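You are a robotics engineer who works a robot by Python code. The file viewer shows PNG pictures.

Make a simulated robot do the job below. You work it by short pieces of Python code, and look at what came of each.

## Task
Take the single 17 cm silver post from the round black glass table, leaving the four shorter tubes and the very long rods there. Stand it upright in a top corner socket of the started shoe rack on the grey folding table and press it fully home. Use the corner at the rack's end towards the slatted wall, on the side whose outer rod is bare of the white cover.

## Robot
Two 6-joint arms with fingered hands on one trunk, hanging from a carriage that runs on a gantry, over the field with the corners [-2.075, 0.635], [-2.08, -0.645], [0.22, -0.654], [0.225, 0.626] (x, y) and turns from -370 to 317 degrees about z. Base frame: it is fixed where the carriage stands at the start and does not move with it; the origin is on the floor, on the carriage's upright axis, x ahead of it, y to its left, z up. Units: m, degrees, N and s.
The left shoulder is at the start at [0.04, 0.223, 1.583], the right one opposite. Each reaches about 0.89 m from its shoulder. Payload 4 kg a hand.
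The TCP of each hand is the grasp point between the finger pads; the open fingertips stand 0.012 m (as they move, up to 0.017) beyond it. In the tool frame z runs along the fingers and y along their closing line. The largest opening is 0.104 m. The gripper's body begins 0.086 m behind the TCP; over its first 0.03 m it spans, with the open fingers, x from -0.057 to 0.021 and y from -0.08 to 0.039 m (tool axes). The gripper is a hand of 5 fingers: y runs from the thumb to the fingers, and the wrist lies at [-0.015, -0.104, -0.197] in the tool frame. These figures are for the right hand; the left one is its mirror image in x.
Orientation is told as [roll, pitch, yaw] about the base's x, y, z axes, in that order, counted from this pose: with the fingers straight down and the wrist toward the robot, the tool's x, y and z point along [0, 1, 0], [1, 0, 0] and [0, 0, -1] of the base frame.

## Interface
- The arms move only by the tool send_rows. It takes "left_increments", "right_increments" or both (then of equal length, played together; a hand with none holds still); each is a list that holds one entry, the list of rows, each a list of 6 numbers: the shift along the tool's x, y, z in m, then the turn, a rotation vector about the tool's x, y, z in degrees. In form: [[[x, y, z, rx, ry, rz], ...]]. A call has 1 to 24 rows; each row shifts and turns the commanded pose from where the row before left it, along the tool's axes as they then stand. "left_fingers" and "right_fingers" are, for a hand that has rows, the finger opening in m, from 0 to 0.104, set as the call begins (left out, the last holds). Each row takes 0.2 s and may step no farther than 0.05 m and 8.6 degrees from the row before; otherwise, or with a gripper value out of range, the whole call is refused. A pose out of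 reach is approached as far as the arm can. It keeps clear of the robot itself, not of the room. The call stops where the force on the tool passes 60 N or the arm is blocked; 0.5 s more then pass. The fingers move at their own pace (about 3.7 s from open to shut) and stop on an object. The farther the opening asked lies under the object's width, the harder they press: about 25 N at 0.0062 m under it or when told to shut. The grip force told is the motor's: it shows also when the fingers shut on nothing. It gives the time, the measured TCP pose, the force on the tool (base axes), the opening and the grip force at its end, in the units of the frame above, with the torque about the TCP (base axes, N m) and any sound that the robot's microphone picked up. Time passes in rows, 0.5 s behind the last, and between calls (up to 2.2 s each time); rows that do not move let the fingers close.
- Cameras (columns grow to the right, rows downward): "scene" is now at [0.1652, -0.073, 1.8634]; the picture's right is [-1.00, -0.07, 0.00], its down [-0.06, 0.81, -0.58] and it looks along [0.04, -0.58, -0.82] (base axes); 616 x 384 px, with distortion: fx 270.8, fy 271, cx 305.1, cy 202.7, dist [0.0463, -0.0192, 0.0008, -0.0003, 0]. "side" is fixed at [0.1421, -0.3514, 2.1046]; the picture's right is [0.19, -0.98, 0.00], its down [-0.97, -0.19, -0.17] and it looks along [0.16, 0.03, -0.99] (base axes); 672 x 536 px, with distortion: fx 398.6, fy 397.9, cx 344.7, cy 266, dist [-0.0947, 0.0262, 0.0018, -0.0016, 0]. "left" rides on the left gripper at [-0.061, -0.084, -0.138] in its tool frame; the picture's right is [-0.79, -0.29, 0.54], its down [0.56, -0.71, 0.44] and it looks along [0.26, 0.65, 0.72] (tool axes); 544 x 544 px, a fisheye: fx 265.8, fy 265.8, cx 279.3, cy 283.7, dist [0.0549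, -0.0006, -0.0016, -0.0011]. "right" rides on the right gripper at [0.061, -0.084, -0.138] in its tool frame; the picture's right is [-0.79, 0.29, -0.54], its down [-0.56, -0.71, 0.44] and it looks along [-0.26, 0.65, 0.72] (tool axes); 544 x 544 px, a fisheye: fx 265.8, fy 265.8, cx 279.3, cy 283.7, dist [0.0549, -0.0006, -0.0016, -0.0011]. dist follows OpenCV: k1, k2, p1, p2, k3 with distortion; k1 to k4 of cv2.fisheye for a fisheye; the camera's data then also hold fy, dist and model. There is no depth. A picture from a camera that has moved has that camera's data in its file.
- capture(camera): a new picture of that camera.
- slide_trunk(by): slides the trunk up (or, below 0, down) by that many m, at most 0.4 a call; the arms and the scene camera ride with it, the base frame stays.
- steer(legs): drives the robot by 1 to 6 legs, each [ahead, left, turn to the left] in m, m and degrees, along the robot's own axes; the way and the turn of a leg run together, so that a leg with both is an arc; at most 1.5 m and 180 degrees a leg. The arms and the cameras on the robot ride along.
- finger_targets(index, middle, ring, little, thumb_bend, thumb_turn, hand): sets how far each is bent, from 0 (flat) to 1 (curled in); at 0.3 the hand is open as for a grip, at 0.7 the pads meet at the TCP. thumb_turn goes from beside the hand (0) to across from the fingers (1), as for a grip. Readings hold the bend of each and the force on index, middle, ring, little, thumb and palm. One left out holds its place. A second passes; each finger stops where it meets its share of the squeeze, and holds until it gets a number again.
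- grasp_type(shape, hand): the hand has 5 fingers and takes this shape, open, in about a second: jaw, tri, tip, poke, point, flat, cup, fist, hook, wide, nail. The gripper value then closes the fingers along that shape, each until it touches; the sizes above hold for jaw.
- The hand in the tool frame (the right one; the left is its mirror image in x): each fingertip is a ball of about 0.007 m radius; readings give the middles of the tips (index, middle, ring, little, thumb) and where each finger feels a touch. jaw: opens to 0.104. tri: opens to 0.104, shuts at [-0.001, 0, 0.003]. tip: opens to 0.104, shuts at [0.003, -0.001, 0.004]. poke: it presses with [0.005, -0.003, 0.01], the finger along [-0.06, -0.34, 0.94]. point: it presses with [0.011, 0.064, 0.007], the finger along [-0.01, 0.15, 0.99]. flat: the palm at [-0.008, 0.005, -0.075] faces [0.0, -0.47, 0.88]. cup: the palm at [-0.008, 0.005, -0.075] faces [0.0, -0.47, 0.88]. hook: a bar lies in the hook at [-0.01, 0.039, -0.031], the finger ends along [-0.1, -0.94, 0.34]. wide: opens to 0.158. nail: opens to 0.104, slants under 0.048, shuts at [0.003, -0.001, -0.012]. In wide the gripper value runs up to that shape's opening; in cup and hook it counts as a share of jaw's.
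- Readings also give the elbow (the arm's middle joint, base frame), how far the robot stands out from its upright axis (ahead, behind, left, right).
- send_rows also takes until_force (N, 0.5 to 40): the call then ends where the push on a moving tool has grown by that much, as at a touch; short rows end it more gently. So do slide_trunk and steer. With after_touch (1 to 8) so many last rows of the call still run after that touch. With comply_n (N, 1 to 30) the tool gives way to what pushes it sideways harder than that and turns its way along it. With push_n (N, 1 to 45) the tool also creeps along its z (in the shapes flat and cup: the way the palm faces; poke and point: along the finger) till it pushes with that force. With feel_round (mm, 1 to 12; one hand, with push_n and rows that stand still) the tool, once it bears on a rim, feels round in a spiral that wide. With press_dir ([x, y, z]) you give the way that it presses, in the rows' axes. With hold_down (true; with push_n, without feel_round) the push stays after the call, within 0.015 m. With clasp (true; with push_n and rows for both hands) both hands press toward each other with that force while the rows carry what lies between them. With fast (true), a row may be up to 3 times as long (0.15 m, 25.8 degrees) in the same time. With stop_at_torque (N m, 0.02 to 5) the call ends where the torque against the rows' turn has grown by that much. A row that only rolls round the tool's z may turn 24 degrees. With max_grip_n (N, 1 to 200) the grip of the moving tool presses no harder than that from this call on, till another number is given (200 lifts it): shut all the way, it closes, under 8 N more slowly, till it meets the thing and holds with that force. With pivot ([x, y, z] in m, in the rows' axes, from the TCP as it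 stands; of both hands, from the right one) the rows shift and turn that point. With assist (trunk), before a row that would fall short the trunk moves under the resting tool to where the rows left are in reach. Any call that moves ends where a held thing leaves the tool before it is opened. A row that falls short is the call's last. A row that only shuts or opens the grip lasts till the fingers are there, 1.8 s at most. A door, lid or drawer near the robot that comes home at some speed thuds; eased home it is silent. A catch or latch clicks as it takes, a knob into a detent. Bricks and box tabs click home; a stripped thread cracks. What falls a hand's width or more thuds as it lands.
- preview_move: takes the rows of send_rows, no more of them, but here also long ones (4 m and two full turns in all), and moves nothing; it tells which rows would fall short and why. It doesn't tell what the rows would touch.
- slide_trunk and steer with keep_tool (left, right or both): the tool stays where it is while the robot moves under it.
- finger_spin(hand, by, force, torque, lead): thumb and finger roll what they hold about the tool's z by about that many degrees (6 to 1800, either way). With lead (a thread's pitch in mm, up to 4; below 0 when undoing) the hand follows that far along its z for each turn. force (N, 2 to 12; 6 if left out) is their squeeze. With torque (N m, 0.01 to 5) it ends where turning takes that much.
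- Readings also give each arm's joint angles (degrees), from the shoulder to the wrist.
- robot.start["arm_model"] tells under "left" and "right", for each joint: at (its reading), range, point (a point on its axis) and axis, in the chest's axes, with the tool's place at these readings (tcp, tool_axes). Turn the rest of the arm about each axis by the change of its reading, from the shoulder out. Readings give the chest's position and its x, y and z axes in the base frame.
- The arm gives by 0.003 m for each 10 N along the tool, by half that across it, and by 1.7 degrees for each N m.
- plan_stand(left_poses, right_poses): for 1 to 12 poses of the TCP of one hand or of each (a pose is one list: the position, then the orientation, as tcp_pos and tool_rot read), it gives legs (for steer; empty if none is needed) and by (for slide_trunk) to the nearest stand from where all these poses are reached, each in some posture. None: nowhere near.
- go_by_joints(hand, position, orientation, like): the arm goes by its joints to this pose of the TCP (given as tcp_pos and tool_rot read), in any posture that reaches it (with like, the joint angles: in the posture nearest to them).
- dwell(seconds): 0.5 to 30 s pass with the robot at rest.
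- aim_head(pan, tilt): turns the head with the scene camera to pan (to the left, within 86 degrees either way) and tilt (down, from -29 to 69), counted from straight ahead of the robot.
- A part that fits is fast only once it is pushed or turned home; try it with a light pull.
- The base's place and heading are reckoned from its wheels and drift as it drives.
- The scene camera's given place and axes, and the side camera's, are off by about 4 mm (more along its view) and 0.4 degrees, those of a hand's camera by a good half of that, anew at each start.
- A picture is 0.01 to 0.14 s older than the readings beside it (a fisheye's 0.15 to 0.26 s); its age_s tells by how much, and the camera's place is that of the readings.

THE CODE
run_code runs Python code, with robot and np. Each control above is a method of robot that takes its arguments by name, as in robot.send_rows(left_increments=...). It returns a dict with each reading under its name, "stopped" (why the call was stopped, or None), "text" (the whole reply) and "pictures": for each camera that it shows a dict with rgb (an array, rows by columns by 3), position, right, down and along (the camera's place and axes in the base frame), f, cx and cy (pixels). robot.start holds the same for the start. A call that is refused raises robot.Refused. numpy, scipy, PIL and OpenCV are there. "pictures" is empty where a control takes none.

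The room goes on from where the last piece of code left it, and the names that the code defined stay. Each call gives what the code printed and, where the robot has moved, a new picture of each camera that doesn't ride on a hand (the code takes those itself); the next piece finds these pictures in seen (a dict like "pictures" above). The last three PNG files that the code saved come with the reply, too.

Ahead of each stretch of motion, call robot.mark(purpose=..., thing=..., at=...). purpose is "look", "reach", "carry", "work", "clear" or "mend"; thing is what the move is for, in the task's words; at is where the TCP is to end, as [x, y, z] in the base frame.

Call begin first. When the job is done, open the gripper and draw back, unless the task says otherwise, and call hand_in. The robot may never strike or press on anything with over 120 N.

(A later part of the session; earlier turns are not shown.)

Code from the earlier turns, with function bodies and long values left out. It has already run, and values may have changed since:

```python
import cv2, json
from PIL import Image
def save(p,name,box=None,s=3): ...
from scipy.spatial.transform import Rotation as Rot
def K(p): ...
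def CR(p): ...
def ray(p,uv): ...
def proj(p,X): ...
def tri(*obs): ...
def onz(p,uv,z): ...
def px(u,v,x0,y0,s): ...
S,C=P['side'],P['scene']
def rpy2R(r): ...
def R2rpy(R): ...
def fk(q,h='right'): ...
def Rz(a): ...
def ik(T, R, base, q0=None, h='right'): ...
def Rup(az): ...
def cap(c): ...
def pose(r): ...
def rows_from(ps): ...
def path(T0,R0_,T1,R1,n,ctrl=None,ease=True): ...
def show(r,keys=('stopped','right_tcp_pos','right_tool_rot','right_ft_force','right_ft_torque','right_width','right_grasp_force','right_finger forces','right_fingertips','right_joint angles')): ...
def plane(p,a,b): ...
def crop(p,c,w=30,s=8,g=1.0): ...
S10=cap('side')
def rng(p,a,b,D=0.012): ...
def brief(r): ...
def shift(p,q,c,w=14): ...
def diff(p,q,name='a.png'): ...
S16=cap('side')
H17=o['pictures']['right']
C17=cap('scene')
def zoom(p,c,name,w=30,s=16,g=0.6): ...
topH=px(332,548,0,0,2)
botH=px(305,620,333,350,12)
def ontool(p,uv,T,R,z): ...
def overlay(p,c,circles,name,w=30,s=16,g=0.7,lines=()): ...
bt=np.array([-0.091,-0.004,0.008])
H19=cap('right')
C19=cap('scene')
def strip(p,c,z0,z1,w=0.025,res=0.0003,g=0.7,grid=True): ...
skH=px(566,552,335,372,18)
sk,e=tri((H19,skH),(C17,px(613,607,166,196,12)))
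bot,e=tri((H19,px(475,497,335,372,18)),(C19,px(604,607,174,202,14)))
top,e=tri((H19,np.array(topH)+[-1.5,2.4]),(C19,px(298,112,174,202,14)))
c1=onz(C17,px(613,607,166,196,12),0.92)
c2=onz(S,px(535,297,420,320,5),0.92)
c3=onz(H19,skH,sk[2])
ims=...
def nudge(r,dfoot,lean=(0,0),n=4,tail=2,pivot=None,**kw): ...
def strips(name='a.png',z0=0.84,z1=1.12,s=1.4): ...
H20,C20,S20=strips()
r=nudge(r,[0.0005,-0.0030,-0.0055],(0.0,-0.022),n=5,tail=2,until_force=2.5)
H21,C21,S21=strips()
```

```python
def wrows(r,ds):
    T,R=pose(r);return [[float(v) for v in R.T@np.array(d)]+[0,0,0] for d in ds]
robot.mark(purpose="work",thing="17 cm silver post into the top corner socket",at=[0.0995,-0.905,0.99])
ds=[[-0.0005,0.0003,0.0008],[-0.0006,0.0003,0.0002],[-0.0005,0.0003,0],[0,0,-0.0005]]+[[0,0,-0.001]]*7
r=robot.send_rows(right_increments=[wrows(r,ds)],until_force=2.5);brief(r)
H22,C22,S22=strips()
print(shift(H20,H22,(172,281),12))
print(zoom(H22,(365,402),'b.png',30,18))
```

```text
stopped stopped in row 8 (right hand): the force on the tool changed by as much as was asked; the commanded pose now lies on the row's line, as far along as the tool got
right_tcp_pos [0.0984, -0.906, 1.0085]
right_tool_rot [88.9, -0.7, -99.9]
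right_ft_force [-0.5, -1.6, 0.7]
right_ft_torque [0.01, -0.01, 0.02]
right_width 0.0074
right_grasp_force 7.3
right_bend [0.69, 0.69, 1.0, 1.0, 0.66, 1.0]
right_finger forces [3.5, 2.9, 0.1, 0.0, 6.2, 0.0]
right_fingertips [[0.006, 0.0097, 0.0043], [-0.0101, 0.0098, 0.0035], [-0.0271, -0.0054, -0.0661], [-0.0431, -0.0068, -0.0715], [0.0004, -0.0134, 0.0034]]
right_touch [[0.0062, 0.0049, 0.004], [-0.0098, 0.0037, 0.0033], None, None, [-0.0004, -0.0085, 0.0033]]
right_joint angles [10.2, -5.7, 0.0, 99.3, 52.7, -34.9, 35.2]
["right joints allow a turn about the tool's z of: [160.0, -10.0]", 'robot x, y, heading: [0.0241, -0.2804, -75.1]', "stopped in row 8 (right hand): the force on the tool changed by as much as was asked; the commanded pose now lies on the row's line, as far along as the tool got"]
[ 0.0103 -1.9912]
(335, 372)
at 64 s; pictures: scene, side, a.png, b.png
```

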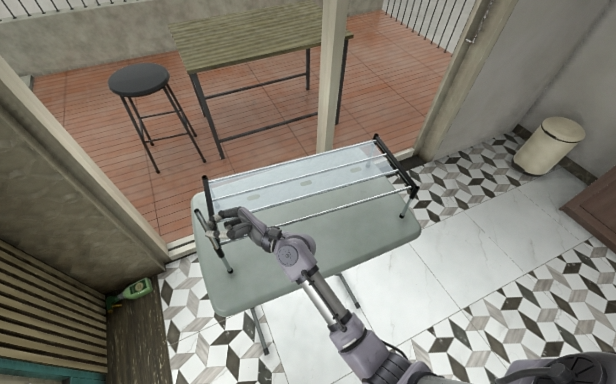

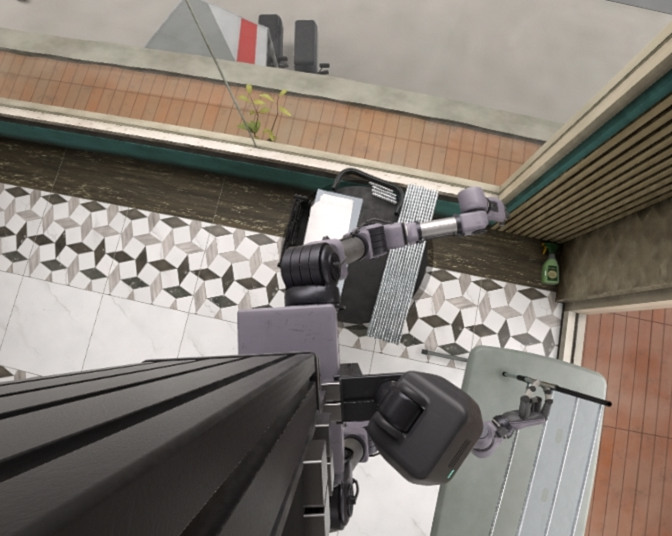

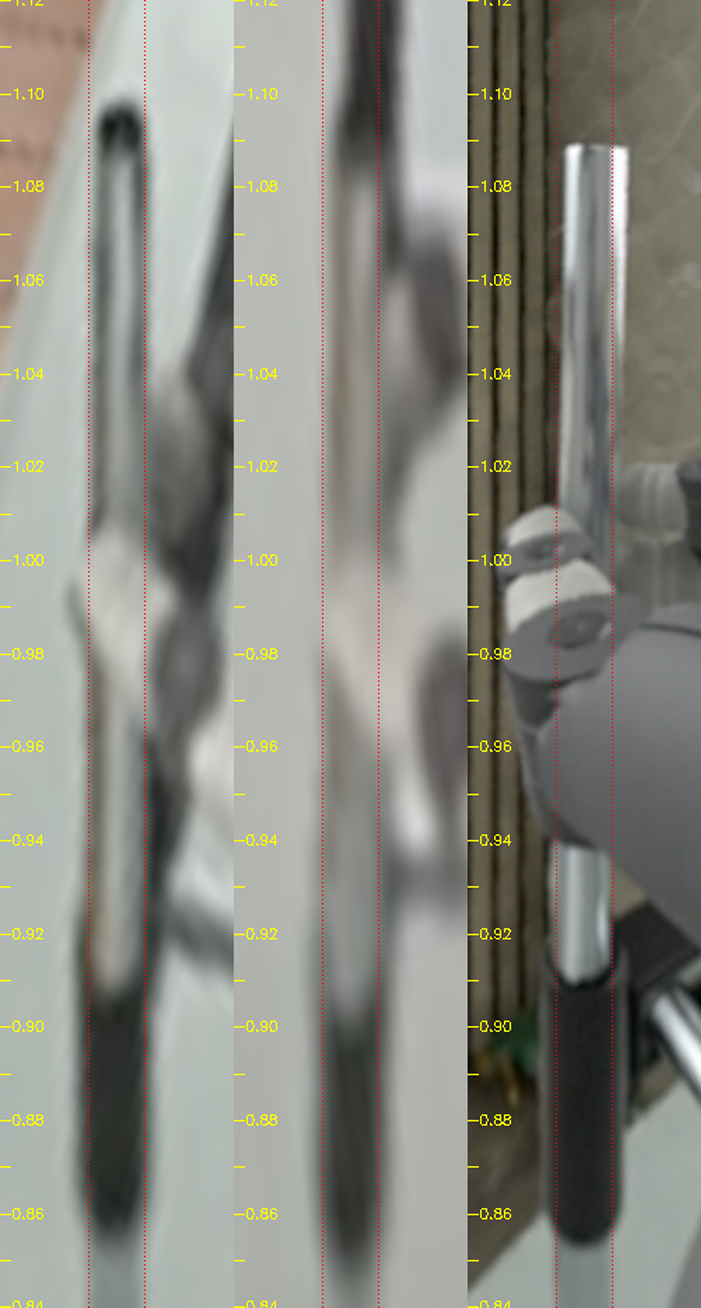

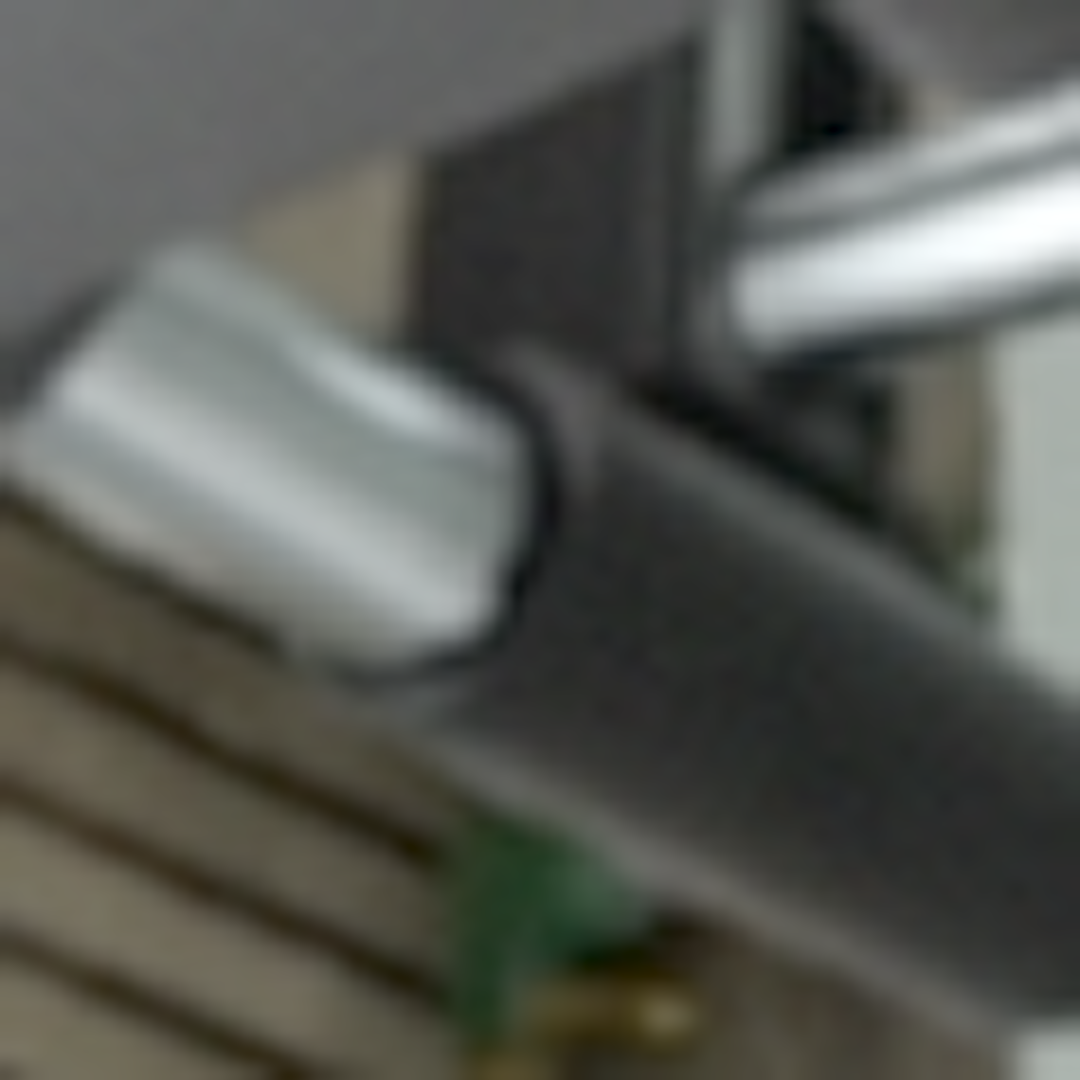

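```python
def ecc(p,q,box,mask=None):
    g=lambda z:cv2.cvtColor(z['rgb'],cv2.COLOR_RGB2GRAY)[box[1]:box[3],box[0]:box[2]].astype(np.float32)
    return cv2.findTransformECC(g(p),g(q),np.eye(2,3,dtype=np.float32),cv2.MOTION_TRANSLATION,(3,200,1e-6),None,3)[1][:,2]
for p in (H19,H21,H22): print(ecc(H20,p,(372,380,392,398)))
def topview(p,c,w=0.016,res=0.00006,g=0.55,d=(0,0)):
    v=np.array(c)-p['position'];v[2]=0;v/=np.linalg.norm(v);s=np.cross(v,[0,0,1])
    us=np.arange(-w,w+1e-9,res)
    X=np.array(c)[None,None]+us[None,:,None]*s-us[:,None,None]*v
    uv=(proj(p,X.reshape(-1,3))+d).reshape(len(us),len(us),2).astype(np.float32)
    im=cv2.remap(p['rgb'].astype(np.float32)/255,uv[...,0],uv[...,1],cv2.INTER_CUBIC).clip(0,1)
    out=((im**g)*255).astype(np.uint8);m=int(w/res)
    for rad,col in ((0.006,(255,0,0)),(0.009,(0,255,0))): cv2.circle(out,(m,m),int(rad/res),col,1,cv2.LINE_AA)
    return out
h20=np.array(px(535,522,335,372,18))
ims=[]
for p in (H19,H20,H21,H22):
    d=ecc(H20,p,(372,380,392,398));ims.append(topview(p,onz(p,h20+d,0.918)))
Image.fromarray(np.vstack([np.hstack(ims[:2]),np.hstack(ims[2:])])).save('a.png')
Image.fromarray(np.hstack([topview(H17,onz(H17,botH,0.968)),topview(H17,onz(H17,px(808,522,333,350,12),0.918))])).save('b.png')
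```

```text
[0.6375 3.1038]
[-2.3376  0.3185]
[-5.5577  0.4339]
at 64 s; pictures: a.png, b.png
```

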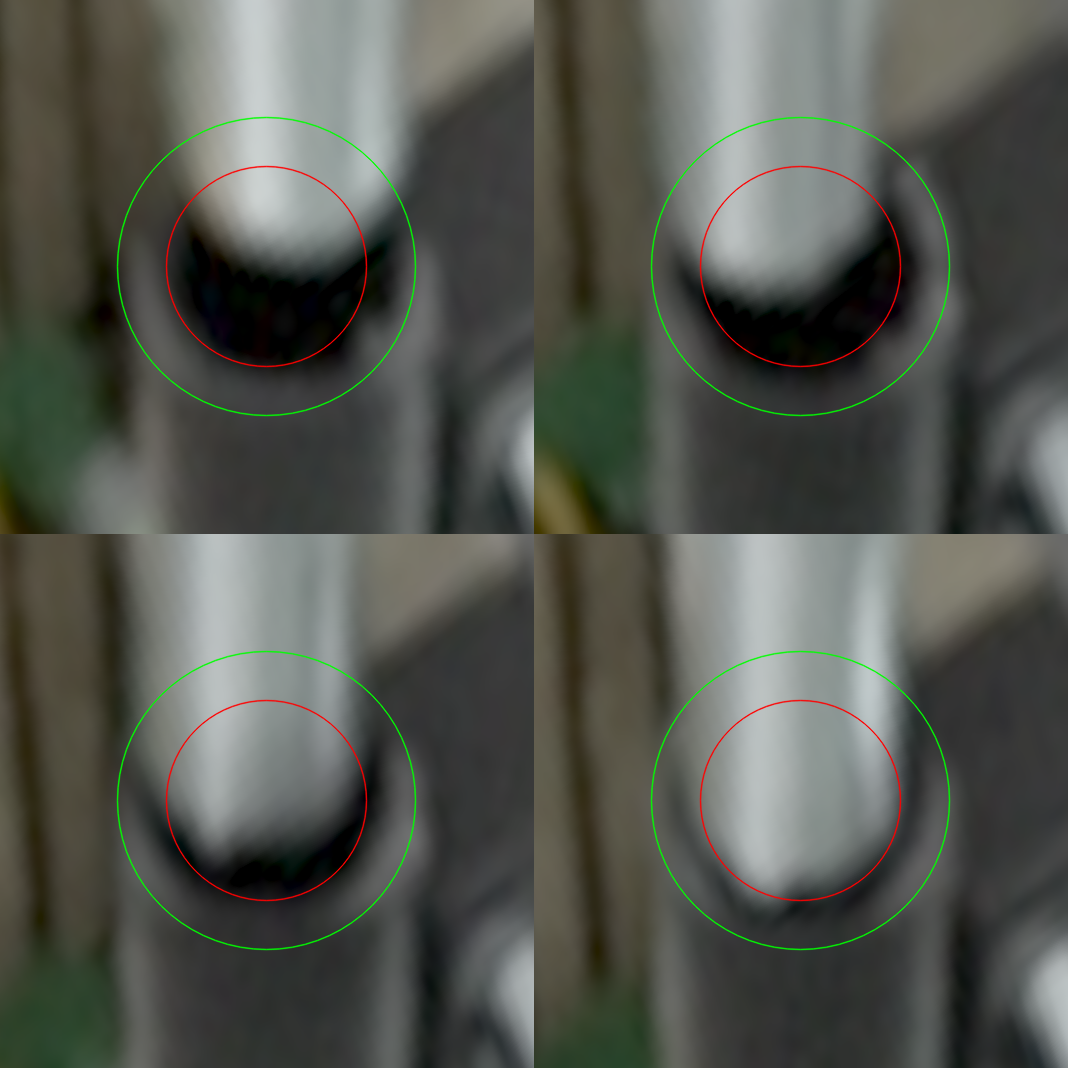

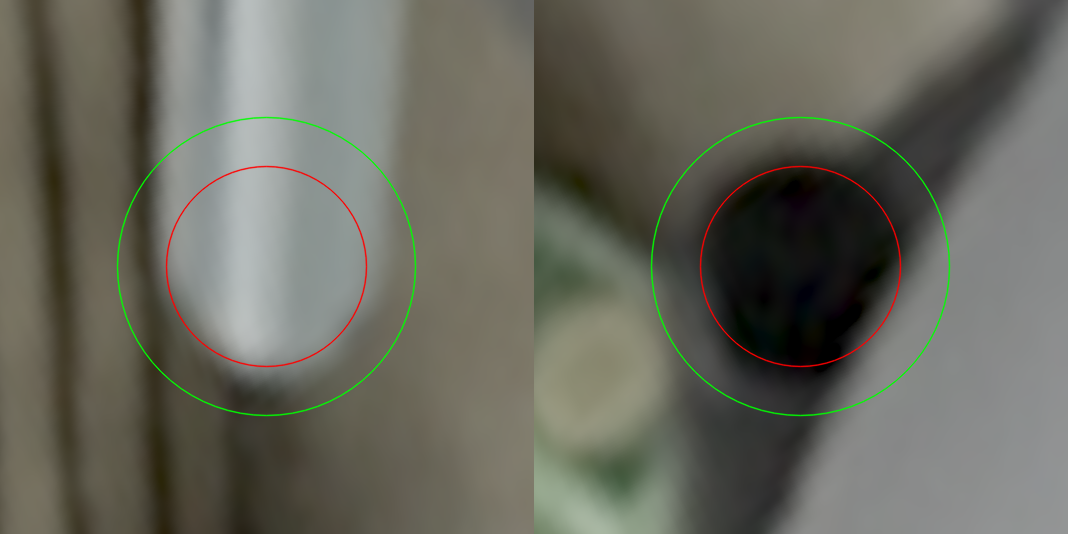

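```python
T,R=pose(r);dn=[float(v) for v in R.T@[0,0,-1]]
r=robot.send_rows(right_increments=[[[0]*6]*4],push_n=4,press_dir=dn);brief(r)
H23,C23,S23=strips()
print(shift(H20,H23,(172,281),12))
print(zoom(H23,(360,400),'b.png',30,18))
```

```text
stopped stopped in row 4 (right hand): the held thing left the tool; the commanded pose is now the measured one
right_tcp_pos [0.0988, -0.904, 1.0058]
right_tool_rot [88.8, -1.2, -99.9]
right_ft_force [-0.2, 0.9, -0.5]
right_mean force [-0.11, -0.24, 1.4]
right_ft_torque [-0.03, 0.01, -0.01]
right_width 0.0002
right_grasp_force 3.1
right_bend [0.7, 0.71, 0.95, 0.96, 0.7, 1.0]
right_finger forces [0.0, 0.0, 0.0, 0.0, 0.0, 0.1]
right_fingertips [[0.0058, 0.0057, 0.004], [-0.0091, 0.0039, 0.0037], [-0.0259, -0.0067, -0.0545], [-0.0423, -0.0093, -0.0621], [0.0, -0.0081, 0.0032]]
right_joint angles [10.2, -5.5, 0.0, 98.7, 53.8, -34.4, 33.7]
["right joints allow a turn about the tool's z of: [160.0, -10.0]", 'robot x, y, heading: [0.0241, -0.2804, -75.1]', 'heard: thud', 'stopped in row 4 (right hand): the held thing left the tool; the commanded pose is now the measured one']
[ 1.0485 -0.2065]
(330, 370)
at 66 s; pictures: scene, side, a.png, b.png
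```

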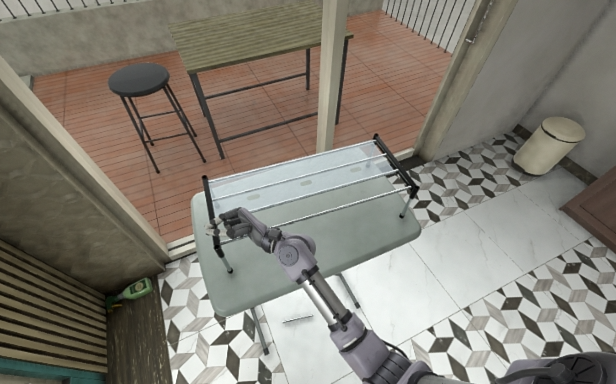

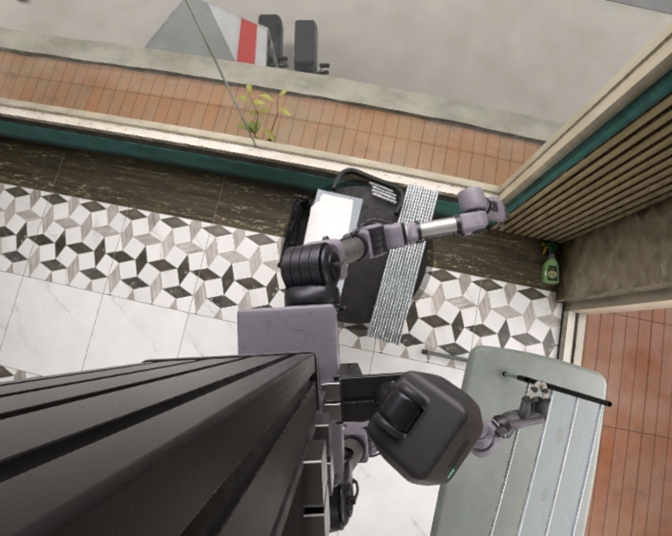

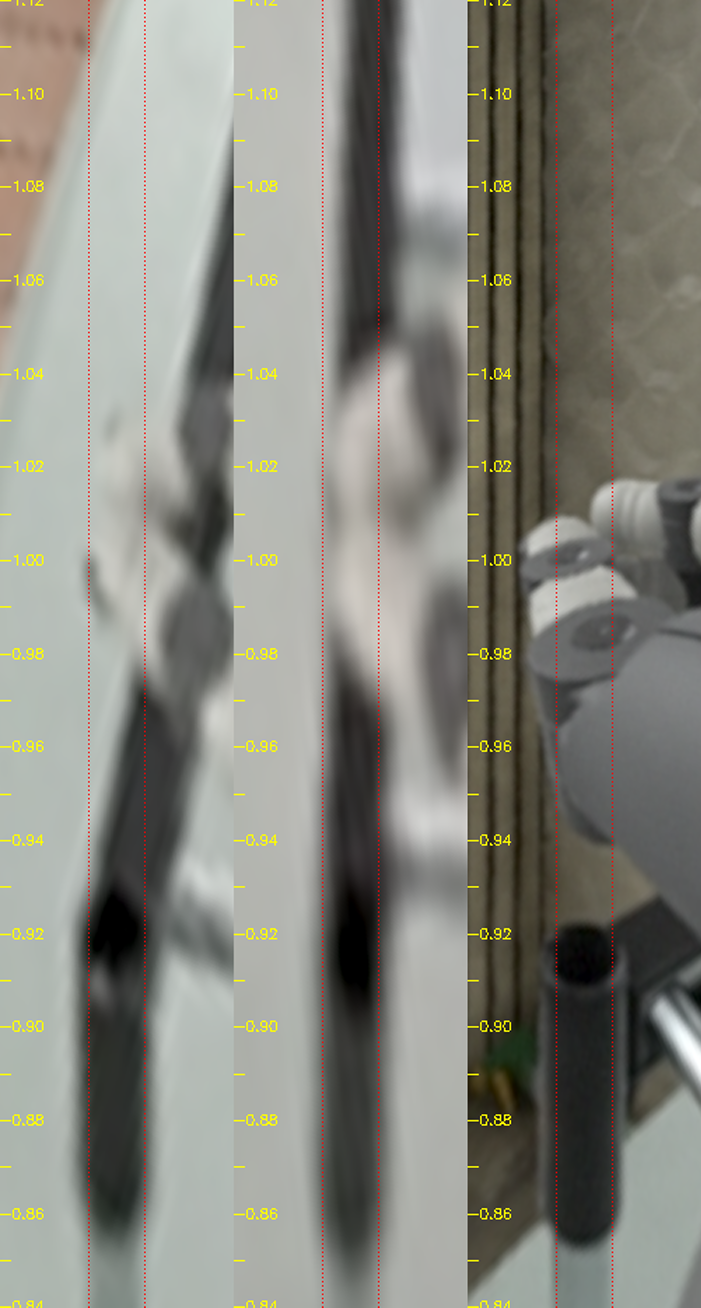

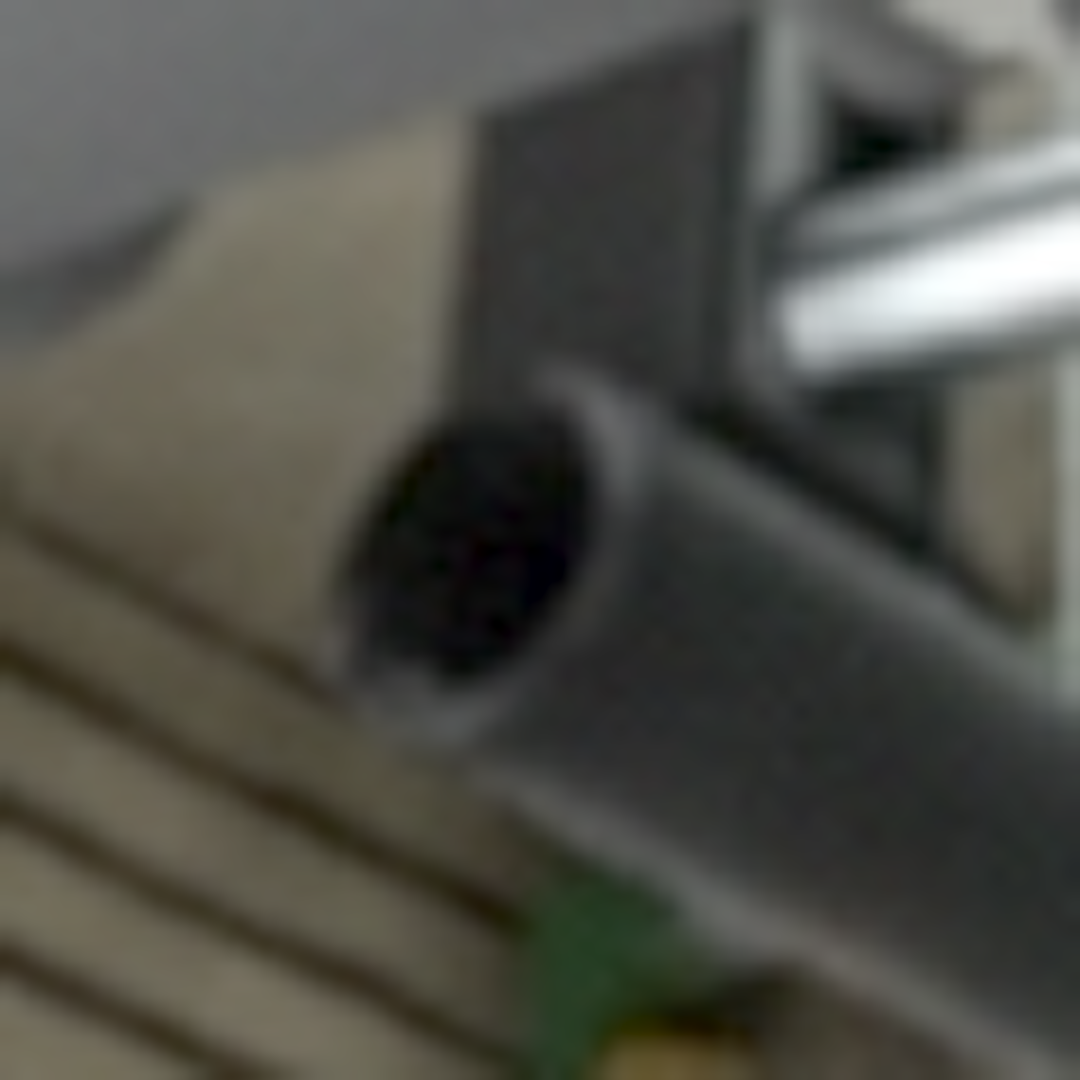

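```python
robot.mark(purpose="mend",thing="17 cm silver post",at=[0.0,-0.7,0.02])
r=robot.dwell(seconds=2)
C24=cap('scene');S24=cap('side');H24=cap('right');L24=cap('left')
save(np.hstack([C23['rgb'][270:370,240:360],C24['rgb'][270:370,240:360]]),'a.png',None,6)
save(H24,'b.png',None,2);save(L24,'c.png',None,2)
print(onz(C23,(283,322),0.006),onz(C23,(313,315),0.006))
```

```text
[-0.0068 -0.8634  0.006 ] [-0.1696 -0.8258  0.006 ]
at 68 s; pictures: scene, side, a.png, b.png, c.png
```

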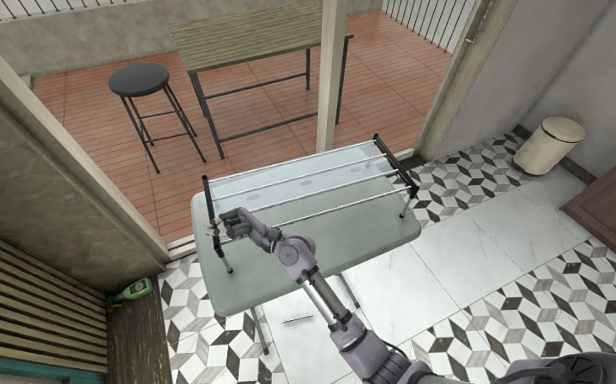

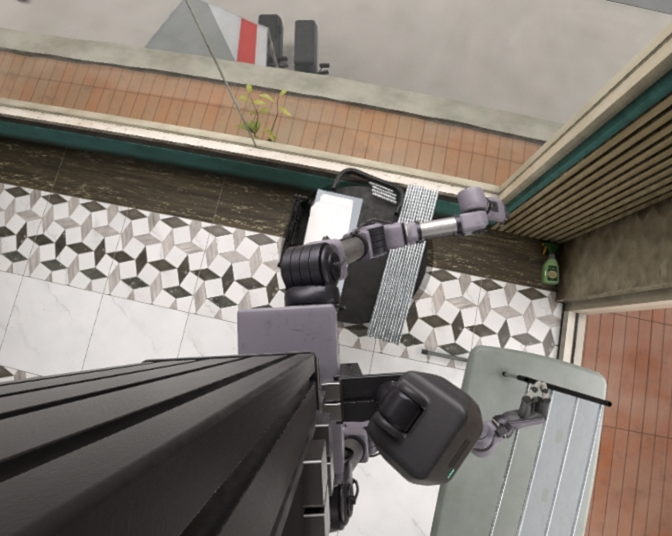

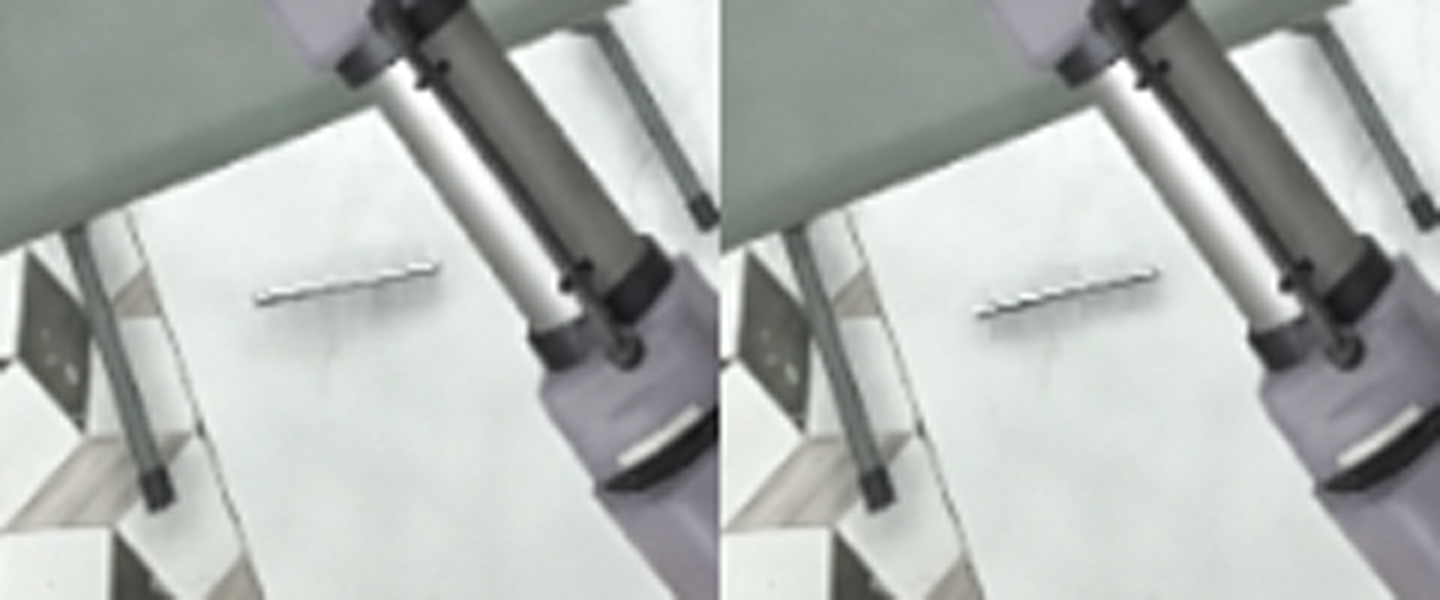

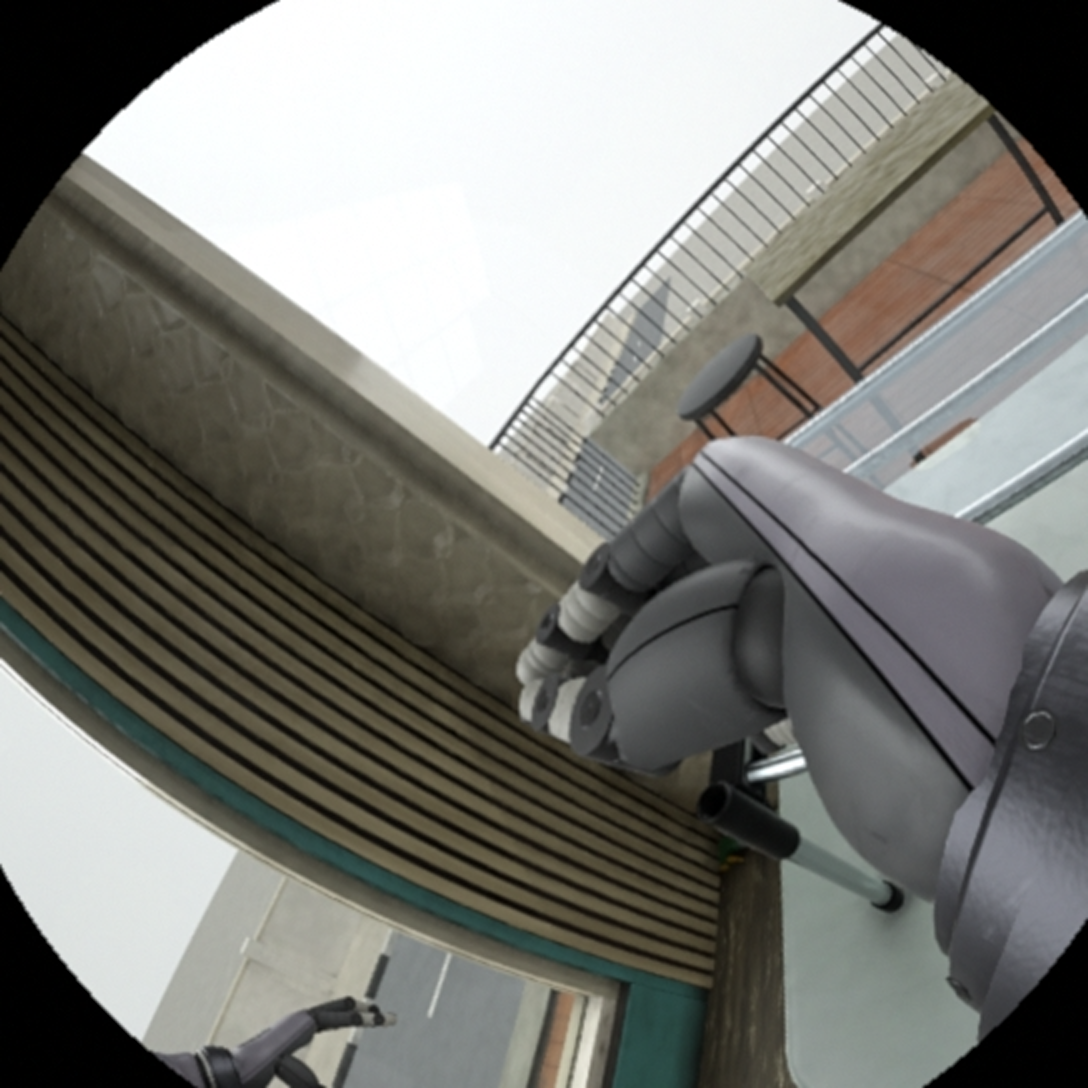

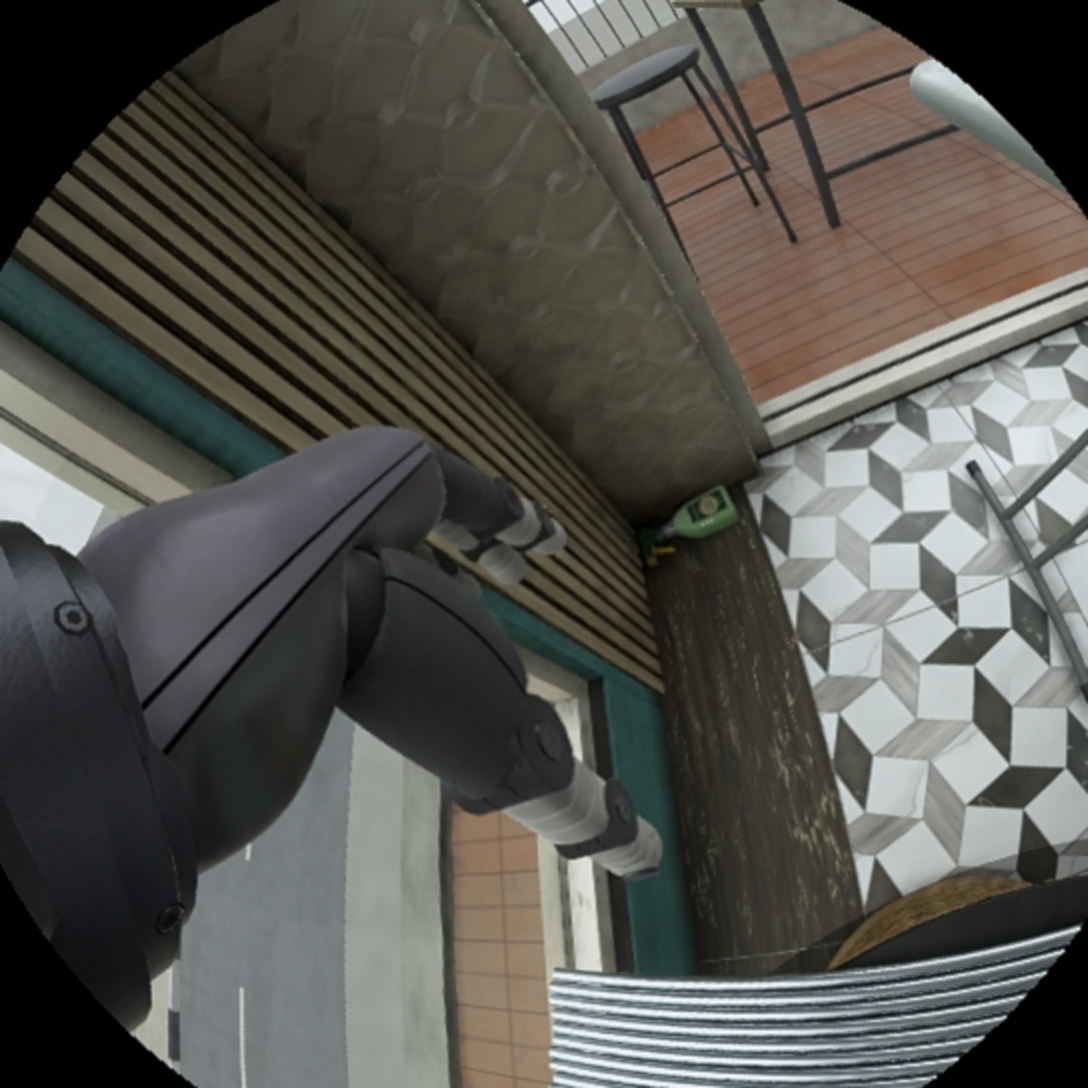

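```python
PA=onz(C24,px(975-720,315,240,270,6),0.006);PB=onz(C24,px(1157-720,271,240,270,6),0.006);print(PA,PB,np.linalg.norm(PA-PB))
for uv in [(467,360),(455,420),(445,470),(433,534)]: print('edge',onz(S10,uv,0.73))
for uv in [(225,314),(300,287),(415,238)]: print('edge c',onz(C24,uv,0.73))
print('feet',onz(C24,(266,352),0.015),onz(C24,(358,306),0.015))
for uv in [(283,337),(331,346),(368,336),(400,343),(279,266)]: print('black',onz(S10,uv,0.58))
PM=(PA+PB)/2;axf=(PA-PB)/np.linalg.norm(PA-PB);yawf=-np.degrees(np.arctan2(axf[0],axf[1]));print(PM,yawf)
Rf=rpy2R([0,0,yawf])
for b in [(-0.25,-0.36,0.828,15),(-0.2,-0.36,0.828,15),(-0.2,-0.34,0.828,15),(-0.15,-0.36,0.828,20)]:
  for q0 in ([0,15,0,40,-90,-40,90],[0,15,0,40,90,40,-90]):
    for z in (0.012,0.06):
        q,e,pts=ik(np.array([PM[0],PM[1],z]),Rf,np.array(b),q0);print(b,z,q.round(0),round(e,4),pts[1],pts[2],pts[3])
```

```text
[-0.0022 -0.8651  0.006 ] [-0.1672 -0.8284  0.006 ] 0.16909885255815404
edge [ 0.1321 -0.7784  0.73  ]
edge [-0.0711 -0.7694  0.73  ]
edge [-0.2364 -0.7635  0.73  ]
edge [-0.4439 -0.7602  0.73  ]
edge c [ 0.1586 -0.7907  0.73  ]
edge c [-0.0762 -0.7677  0.73  ]
edge c [-0.5172 -0.7541  0.73  ]
feet [ 0.1244 -0.7684  0.015 ] [-0.4164 -0.7601  0.015 ]
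black [ 0.0845 -0.1251  0.58  ]
black [ 0.0867 -0.3097  0.58  ]
black [ 0.1499 -0.4396  0.58  ]
black [ 0.1469 -0.5632  0.58  ]
black [ 0.3479 -0.0511  0.58  ]
[-0.0847 -0.8468  0.006 ] -102.56311809843238
(-0.25, -0.36, 0.828, 15) 0.012 [-12.  13.   0.  22. -36. -34. 152.] 0.0 [-0.1536 -0.565   0.828 ] [-0.1672 -0.5927  0.7295] [-0.1701 -0.6496  0.4935]
(-0.25, -0.36, 0.828, 15) 0.06 [-26.  15.   0.  53. -23. -50. 140.] 0.0 [-0.1536 -0.565   0.828 ] [-0.1889 -0.6015  0.7381] [-0.2449 -0.6797  0.5152]
(-0.25, -0.36, 0.828, 15) 0.012 [  5.  22.   0.   2. 151.  26. -39.] 0.0092 [-0.1536 -0.565   0.828 ] [-0.1364 -0.6001  0.7325] [-0.0669 -0.6741  0.512 ]
(-0.25, -0.36, 0.828, 15) 0.06 [  5.  23.   0.   2. 153.  28. -41.] 0.0539 [-0.1536 -0.565   0.828 ] [-0.1349 -0.6015  0.7333] [-0.0619 -0.679   0.5151]
(-0.2, -0.36, 0.828, 15) 0.012 [-18.  12.   0.  26. -39. -33. 157.] 0.0 [-0.1036 -0.565   0.828 ] [-0.128 -0.594  0.732] [-0.1571 -0.6543  0.4986]
(-0.2, -0.36, 0.828, 15) 0.06 [-31.  14.   0.  55. -26. -47. 145.] 0.0 [-0.1036 -0.565   0.828 ] [-0.1479 -0.6019  0.7423] [-0.226  -0.6813  0.5267]
(-0.2, -0.36, 0.828, 15) 0.012 [  1.  20.   0.   2. 145.  23. -31.] 0.0133 [-0.1036 -0.565   0.828 ] [-0.0934 -0.5994  0.7312] [-0.0402 -0.672   0.5058]
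(-0.2, -0.36, 0.828, 15) 0.06 [  1.  21.   0.   2. 146.  25. -32.] 0.0586 [-0.1036 -0.565   0.828 ] [-0.0927 -0.6008  0.7318] [-0.0378 -0.6765  0.5078]
(-0.2, -0.34, 0.828, 15) 0.012 [-15.  14.   0.  19. -41. -29. 160.] 0.0 [-0.1036 -0.545   0.828 ] [-0.1231 -0.5758  0.7314] [-0.1404 -0.6401  0.498 ]
(-0.2, -0.34, 0.828, 15) 0.06 [-31.  15.   0.  52. -25. -45. 145.] 0.0 [-0.1036 -0.545   0.828 ] [-0.1459 -0.5846  0.7426] [-0.2195 -0.6704  0.5277]
(-0.2, -0.34, 0.828, 15) 0.012 [ -0.  22.   0.   2. 148.  21. -34.] 0.0076 [-0.1036 -0.545   0.828 ] [-0.0939 -0.5828  0.7325] [-0.0417 -0.6633  0.5094]
(-0.2, -0.34, 0.828, 15) 0.06 [ -0.  23.   0.   2. 150.  22. -36.] 0.0527 [-0.1036 -0.545   0.828 ] [-0.0933 -0.5846  0.7333] [-0.0398 -0.6693  0.5121]
(-0.15, -0.36, 0.828, 20) 0.012 [-24.  11.   0.  21. -46. -28. 172.] 0.0002 [-0.0361 -0.5559  0.828 ] [-0.0678 -0.5881  0.7352] [-0.1157 -0.6541  0.5065]
(-0.15, -0.36, 0.828, 20) 0.06 [-38.  12.   0.  52. -30. -41. 155.] 0.0 [-0.0361 -0.5559  0.828 ] [-0.0881 -0.5969  0.7488] [-0.1869 -0.6848  0.5453]
(-0.15, -0.36, 0.828, 20) 0.012 [ -7.  18.   0.   2. 140.  20. -18.] 0.0102 [-0.0361 -0.5559  0.828 ] [-0.0356 -0.5904  0.7308] [-0.006  -0.661   0.5004]
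(-0.15, -0.36, 0.828, 20) 0.06 [-38.  22.   0.  60. 164.  47. -34.] 0.0154 [-0.0361 -0.5559  0.828 ] [-0.0785 -0.6128  0.7531] [-0.1551 -0.7378  0.5596]
at 68 s; pictures: none, as the robot has not moved
```

```python
def leg(r,x,y,h):
    x0,y0,h0=r['robot x, y, heading'];th=np.radians(h-h0)
    V=np.array([[np.sin(th)/th,-(1-np.cos(th))/th],[(1-np.cos(th))/th,np.sin(th)/th]]) if abs(th)>1e-4 else np.eye(2)
    al=np.linalg.solve(V,Rz(-h0)[:2,:2]@[x-x0,y-y0]);return [float(al[0]),float(al[1]),float(h-h0)]
def sweep(r,lg,pts,n=8):
    x0,y0,h0=r['robot x, y, heading']
    for u in np.linspace(1e-3,1,n+1):
        th=np.radians(lg[2])*u
        V=np.array([[np.sin(th)/th,-(1-np.cos(th))/th],[(1-np.cos(th))/th,np.sin(th)/th]])
        b=np.array([x0,y0])+Rz(h0)[:2,:2]@V@np.array(lg[:2])*u;h=h0+lg[2]*u
        print(b.round(2),round(h),[(b+Rz(h)[:2,:2]@p).round(2).tolist() for p in pts])
lg=leg(r,-0.28,-0.37,15);print(lg)
sweep(r,lg,[(0.668,0.487),(0.62,-0.09),(0.12,-0.2)])
b=np.array([-0.28,-0.37,1.303,15])
T,R=pose(r);T1=Rz(90.1)@(T-[0.024,-0.278,0])+[-0.28,-0.37,0];R1=Rz(90.1)@R
Th=np.array([-0.085,-0.65,0.60])
ps=path(T1,R1,Th,Rf,24,ctrl=[0.05,-0.6,0.92]);q=r['right_joint angles']
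A=np.array(rows_from(ps));print(np.linalg.norm(A[:,:3],axis=1).max(),np.linalg.norm(A[:,3:],axis=1).max())
for p,Rr in ps[::2]:
    q,e,pts=ik(p,Rr,b,q);print(p.round(3),q.round(0),round(e,4),pts[3].round(2),pts[5].round(2),(p+Rr@[0.061,-0.084,-0.138]).round(2))
```

```text
[-0.2425924519206408, -0.2553451005130745, 90.1]
[ 0.02 -0.28] -75 [[0.67, -0.8], [0.1, -0.9], [-0.14, -0.45]]
[-0.02 -0.26] -64 [[0.72, -0.65], [0.18, -0.86], [-0.14, -0.46]]
[-0.06 -0.25] -53 [[0.73, -0.49], [0.25, -0.8], [-0.15, -0.47]]
[-0.1  -0.25] -41 [[0.72, -0.33], [0.3, -0.73], [-0.15, -0.48]]
[-0.15 -0.26] -30 [[0.68, -0.17], [0.35, -0.65], [-0.14, -0.5]]
[-0.19 -0.28] -19 [[0.6, -0.03], [0.37, -0.56], [-0.14, -0.51]]
[-0.22 -0.3 ] -8 [[0.5, 0.09], [0.38, -0.47], [-0.13, -0.52]]
[-0.26 -0.33] 4 [[0.38, 0.2], [0.37, -0.38], [-0.12, -0.53]]
[-0.28 -0.37] 15 [[0.24, 0.27], [0.34, -0.3], [-0.11, -0.53]]
0.03797186752185603 6.581275673436532
[ 0.346 -0.294  1.006] [ 10.  -6.   0.  99.  54. -34.  34.] 0.0 [-0.11 -0.52  0.97] [ 0.21 -0.47  0.99] [ 0.24 -0.41  1.07]
[ 0.32  -0.321  0.998] [  4.  -6.   0. 107.  42. -36.  44.] 0.0 [-0.14 -0.52  0.96] [ 0.17 -0.49  1.  ] [ 0.21 -0.43  1.07]
[ 0.282 -0.359  0.984] [ -4.  -7.   0. 116.  30. -40.  54.] 0.0 [-0.19 -0.53  0.96] [ 0.12 -0.51  1.01] [ 0.17 -0.46  1.07]
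[ 0.237 -0.403  0.964] [-14.  -8.   0. 125.  18. -44.  63.] 0.0 [-0.25 -0.54  0.96] [ 0.07 -0.54  1.02] [ 0.13 -0.48  1.07]
[ 0.188 -0.449  0.937] [-23.  -9.   0. 131.   6. -48.  71.] 0.0 [-0.3  -0.55  0.98] [ 0.01 -0.56  1.03] [ 0.09 -0.5   1.07]
[ 0.138 -0.495  0.902] [-31. -11.   0. 134.  -4. -50.  78.] 0.0 [-0.35 -0.55  1.  ] [-0.03 -0.57  1.03] [ 0.05 -0.52  1.05]
[ 0.09  -0.536  0.861] [-38. -12.   0. 133. -15. -52.  87.] 0.0 [-0.38 -0.55  1.02] [-0.07 -0.57  1.02] [ 0.03 -0.54  1.02]
[ 0.046 -0.571  0.815] [-42. -12.   0. 128. -26. -54.  97.] 0.0 [-0.4  -0.56  1.03] [-0.09 -0.57  1.  ] [ 0.01 -0.55  0.98]
[ 0.006 -0.6    0.765] [-43. -11.   0. 120. -34. -58. 108.] 0.0 [-0.4  -0.56  1.03] [-0.1  -0.57  0.96] [-0.   -0.56  0.93]
[-0.027 -0.621  0.715] [-41. -10.   0. 110. -39. -64. 117.] 0.0 [-0.39 -0.57  1.03] [-0.1  -0.56  0.92] [-0.01 -0.57  0.88]
[-0.053 -0.636  0.668] [-37.  -9.   0.  99. -41. -69. 125.] 0.0 [-0.37 -0.57  1.01] [-0.09 -0.55  0.87] [-0.01 -0.57  0.82]
[-0.072 -0.645  0.628] [-32.  -8.   0.  88. -41. -72. 131.] 0.0 [-0.35 -0.57  1.  ] [-0.08 -0.55  0.83] [-0.01 -0.58  0.77]
[-0.085 -0.65   0.6  ] [-28.  -7.   0.  79. -41. -74. 135.] 0.0 [-0.32 -0.57  0.99] [-0.08 -0.54  0.8 ] [-0.01 -0.58  0.74]
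at 68 s; pictures: none, as the robot has not moved
```

```python
robot.mark(purpose="mend",thing="17 cm silver post",at=[float(PM[0]),float(PM[1]),0.012])
r=robot.steer(legs=[lg]);print(r['text'])
T,R=pose(r)
ps=path(T,R,Th,Rf,24,ctrl=[0.08,-0.62,0.86]);rows=rows_from(ps)
print(robot.preview_move(right_increments=[rows])['text'])
```

```text
time_s: 72.2
left_tcp_pos: [0.181, 0.1988, 0.8224]
left_tool_rot: [0.0, -0.1, 15.2]
left_ft_force: [0.1, -0.7, 0.2]
left_ft_torque: [0.03, -0.02, 0.01]
left_width: 0.1038
left_grasp_force: 0.0
left_shape: jaw
left_bend: [0.3, 0.3, 0.3, 0.3, 0.3, 0.98]
left_finger forces: [0.1, 0.0, 0.0, 0.0, 0.1, 0.0]
left_fingertips: [[-0.0112, 0.0584, 0.003], [0.0108, 0.0587, 0.0042], [0.0309, 0.0587, 0.0003], [0.0548, 0.0551, -0.018], [0.0004, -0.0594, 0.002]]
left_joint angles: [21.0, 20.1, 0.0, 75.6, 22.3, -60.5, -5.6]
left_elbow: [-0.1935, 0.0143, 1.0145]
right_tcp_pos: [0.348, -0.2862, 1.0045]
right_tool_rot: [88.9, -1.2, -9.7]
right_ft_force: [0.4, 0.6, -0.4]
right_ft_torque: [0.01, -0.03, 0.01]
right_width: 0.0002
right_grasp_force: 3.2
right_shape: tri
right_bend: [0.7, 0.71, 0.99, 0.99, 0.7, 1.0]
right_finger forces: [0.0, 0.0, 0.0, 0.1, 0.0, 0.1]
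right_fingertips: [[0.0055, 0.0042, 0.0045], [-0.0099, 0.0028, 0.0044], [-0.0267, -0.0055, -0.0611], [-0.0418, -0.0092, -0.0659], [-0.0001, -0.0067, 0.003]]
right_joint angles: [10.2, -5.5, 0.0, 98.8, 53.8, -34.4, 33.8]
right_elbow: [-0.1055, -0.5126, 0.9681]
trunk travel left (down, up): [-0.476, 0.324]
robot x, y, heading: [-0.2812, -0.368, 14.8]
stands out: [0.667, 0.094, 0.487, 0.284]
chest position: [-0.2791, -0.3648, 1.3032]
chest axes: [[0.9655, 0.2605, -0.0003], [-0.2605, 0.9655, -0.0002], [0.0003, 0.0003, 1.0]]
head pan, tilt: [-40.0, 54.0]
cut short: leg 1
every row is in reach
right fingertips at the last pose, as now bent (base frame): [[-0.08, -0.656, 0.597], [-0.095, -0.652, 0.597], [-0.11, -0.639, 0.662], [-0.124, -0.633, 0.667], [-0.083, -0.645, 0.598]]
at 72 s; pictures: scene, side
```

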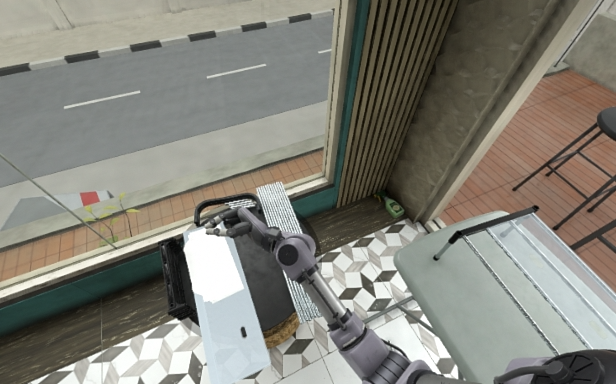

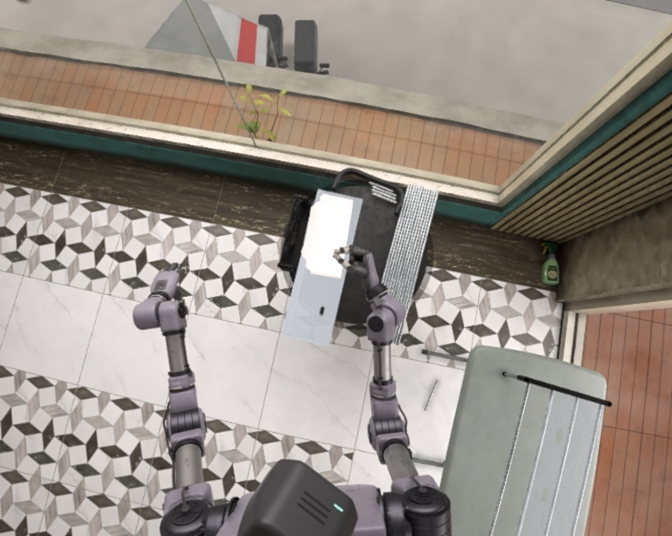

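```python
S25=cap('side');print(onz(S25,(436.5,379.5),0.006),onz(S25,(426,410),0.006))
r=robot.send_rows(right_increments=[rows],right_fingers=0.024);brief(r)
if not r['stopped']:
    r=robot.slide_trunk(by=-0.4);print(r['text'])
H25=cap('right');save(H25,'a.png',None,2)
```

```text
[ 0.0001 -0.8615  0.006 ] [-0.1606 -0.8337  0.006 ]
stopped None
right_tcp_pos [-0.0841, -0.651, 0.603]
right_tool_rot [-0.1, 0.1, -102.4]
right_ft_force [0.4, 0.4, 0.0]
right_ft_torque [0.05, 0.03, -0.01]
right_width 0.0229
right_grasp_force 0.1
right_bend [0.61, 0.61, 0.95, 0.96, 0.62, 1.0]
right_finger forces [0.1, 0.1, 0.1, 0.0, 0.1, 0.0]
right_fingertips [[0.0065, 0.0192, 0.0044], [-0.0101, 0.019, 0.0041], [-0.0265, -0.0066, -0.0559], [-0.0422, -0.0099, -0.0621], [-0.0003, -0.0198, 0.0029]]
right_joint angles [-28.6, -6.3, 0.0, 80.3, -40.0, -74.4, 134.4]
["right joints allow a turn about the tool's z of: [50.0, -100.0]", 'robot x, y, heading: [-0.2812, -0.3677, 14.7]']
time_s: 83.0
left_tcp_pos: [0.1817, 0.1991, 0.4231]
left_tool_rot: [0.0, 0.0, 15.2]
left_ft_force: [-0.8, -0.2, -0.2]
left_ft_torque: [0.02, -0.05, 0.04]
left_width: 0.1038
left_grasp_force: 0.0
left_shape: jaw
left_bend: [0.3, 0.3, 0.3, 0.3, 0.3, 0.98]
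left_finger forces: [0.0, 0.0, 0.0, 0.0, 0.0, 0.0]
left_fingertips: [[-0.0112, 0.0584, 0.003], [0.0108, 0.0587, 0.0042], [0.0309, 0.0587, 0.0003], [0.0548, 0.0551, -0.018], [0.0004, -0.0594, 0.002]]
left_joint angles: [21.1, 20.1, 0.0, 75.6, 22.2, -60.6, -5.6]
left_elbow: [-0.1905, 0.0095, 0.611]
right_tcp_pos: [-0.0841, -0.6516, 0.2046]
right_tool_rot: [-0.2, 0.1, -102.3]
right_ft_force: [0.8, -0.7, 0.4]
right_ft_torque: [0.0, 0.04, 0.0]
right_width: 0.0229
right_grasp_force: 0.1
right_shape: tri
right_bend: [0.61, 0.61, 0.95, 0.96, 0.62, 1.0]
right_finger forces: [0.0, 0.0, 0.0, 0.0, 0.1, 0.0]
right_fingertips: [[0.0065, 0.0192, 0.0044], [-0.0101, 0.019, 0.0041], [-0.0265, -0.0066, -0.0559], [-0.0422, -0.0099, -0.0621], [-0.0003, -0.0198, 0.0029]]
right_joint angles: [-28.6, -6.3, 0.0, 80.3, -40.0, -74.4, 134.4]
right_elbow: [-0.3253, -0.5702, 0.5896]
trunk travel left (down, up): [-0.076, 0.724]
robot x, y, heading: [-0.2812, -0.3677, 14.7]
stands out: [0.668, 0.167, 0.488, 0.377]
chest position: [-0.2809, -0.3644, 0.9035]
chest axes: [[0.9657, 0.2596, 0.0], [-0.2596, 0.9657, 0.0], [0.0, 0.0, 1.0]]
head pan, tilt: [-40.0, 54.0]
at 83 s; pictures: scene, side, a.png
```

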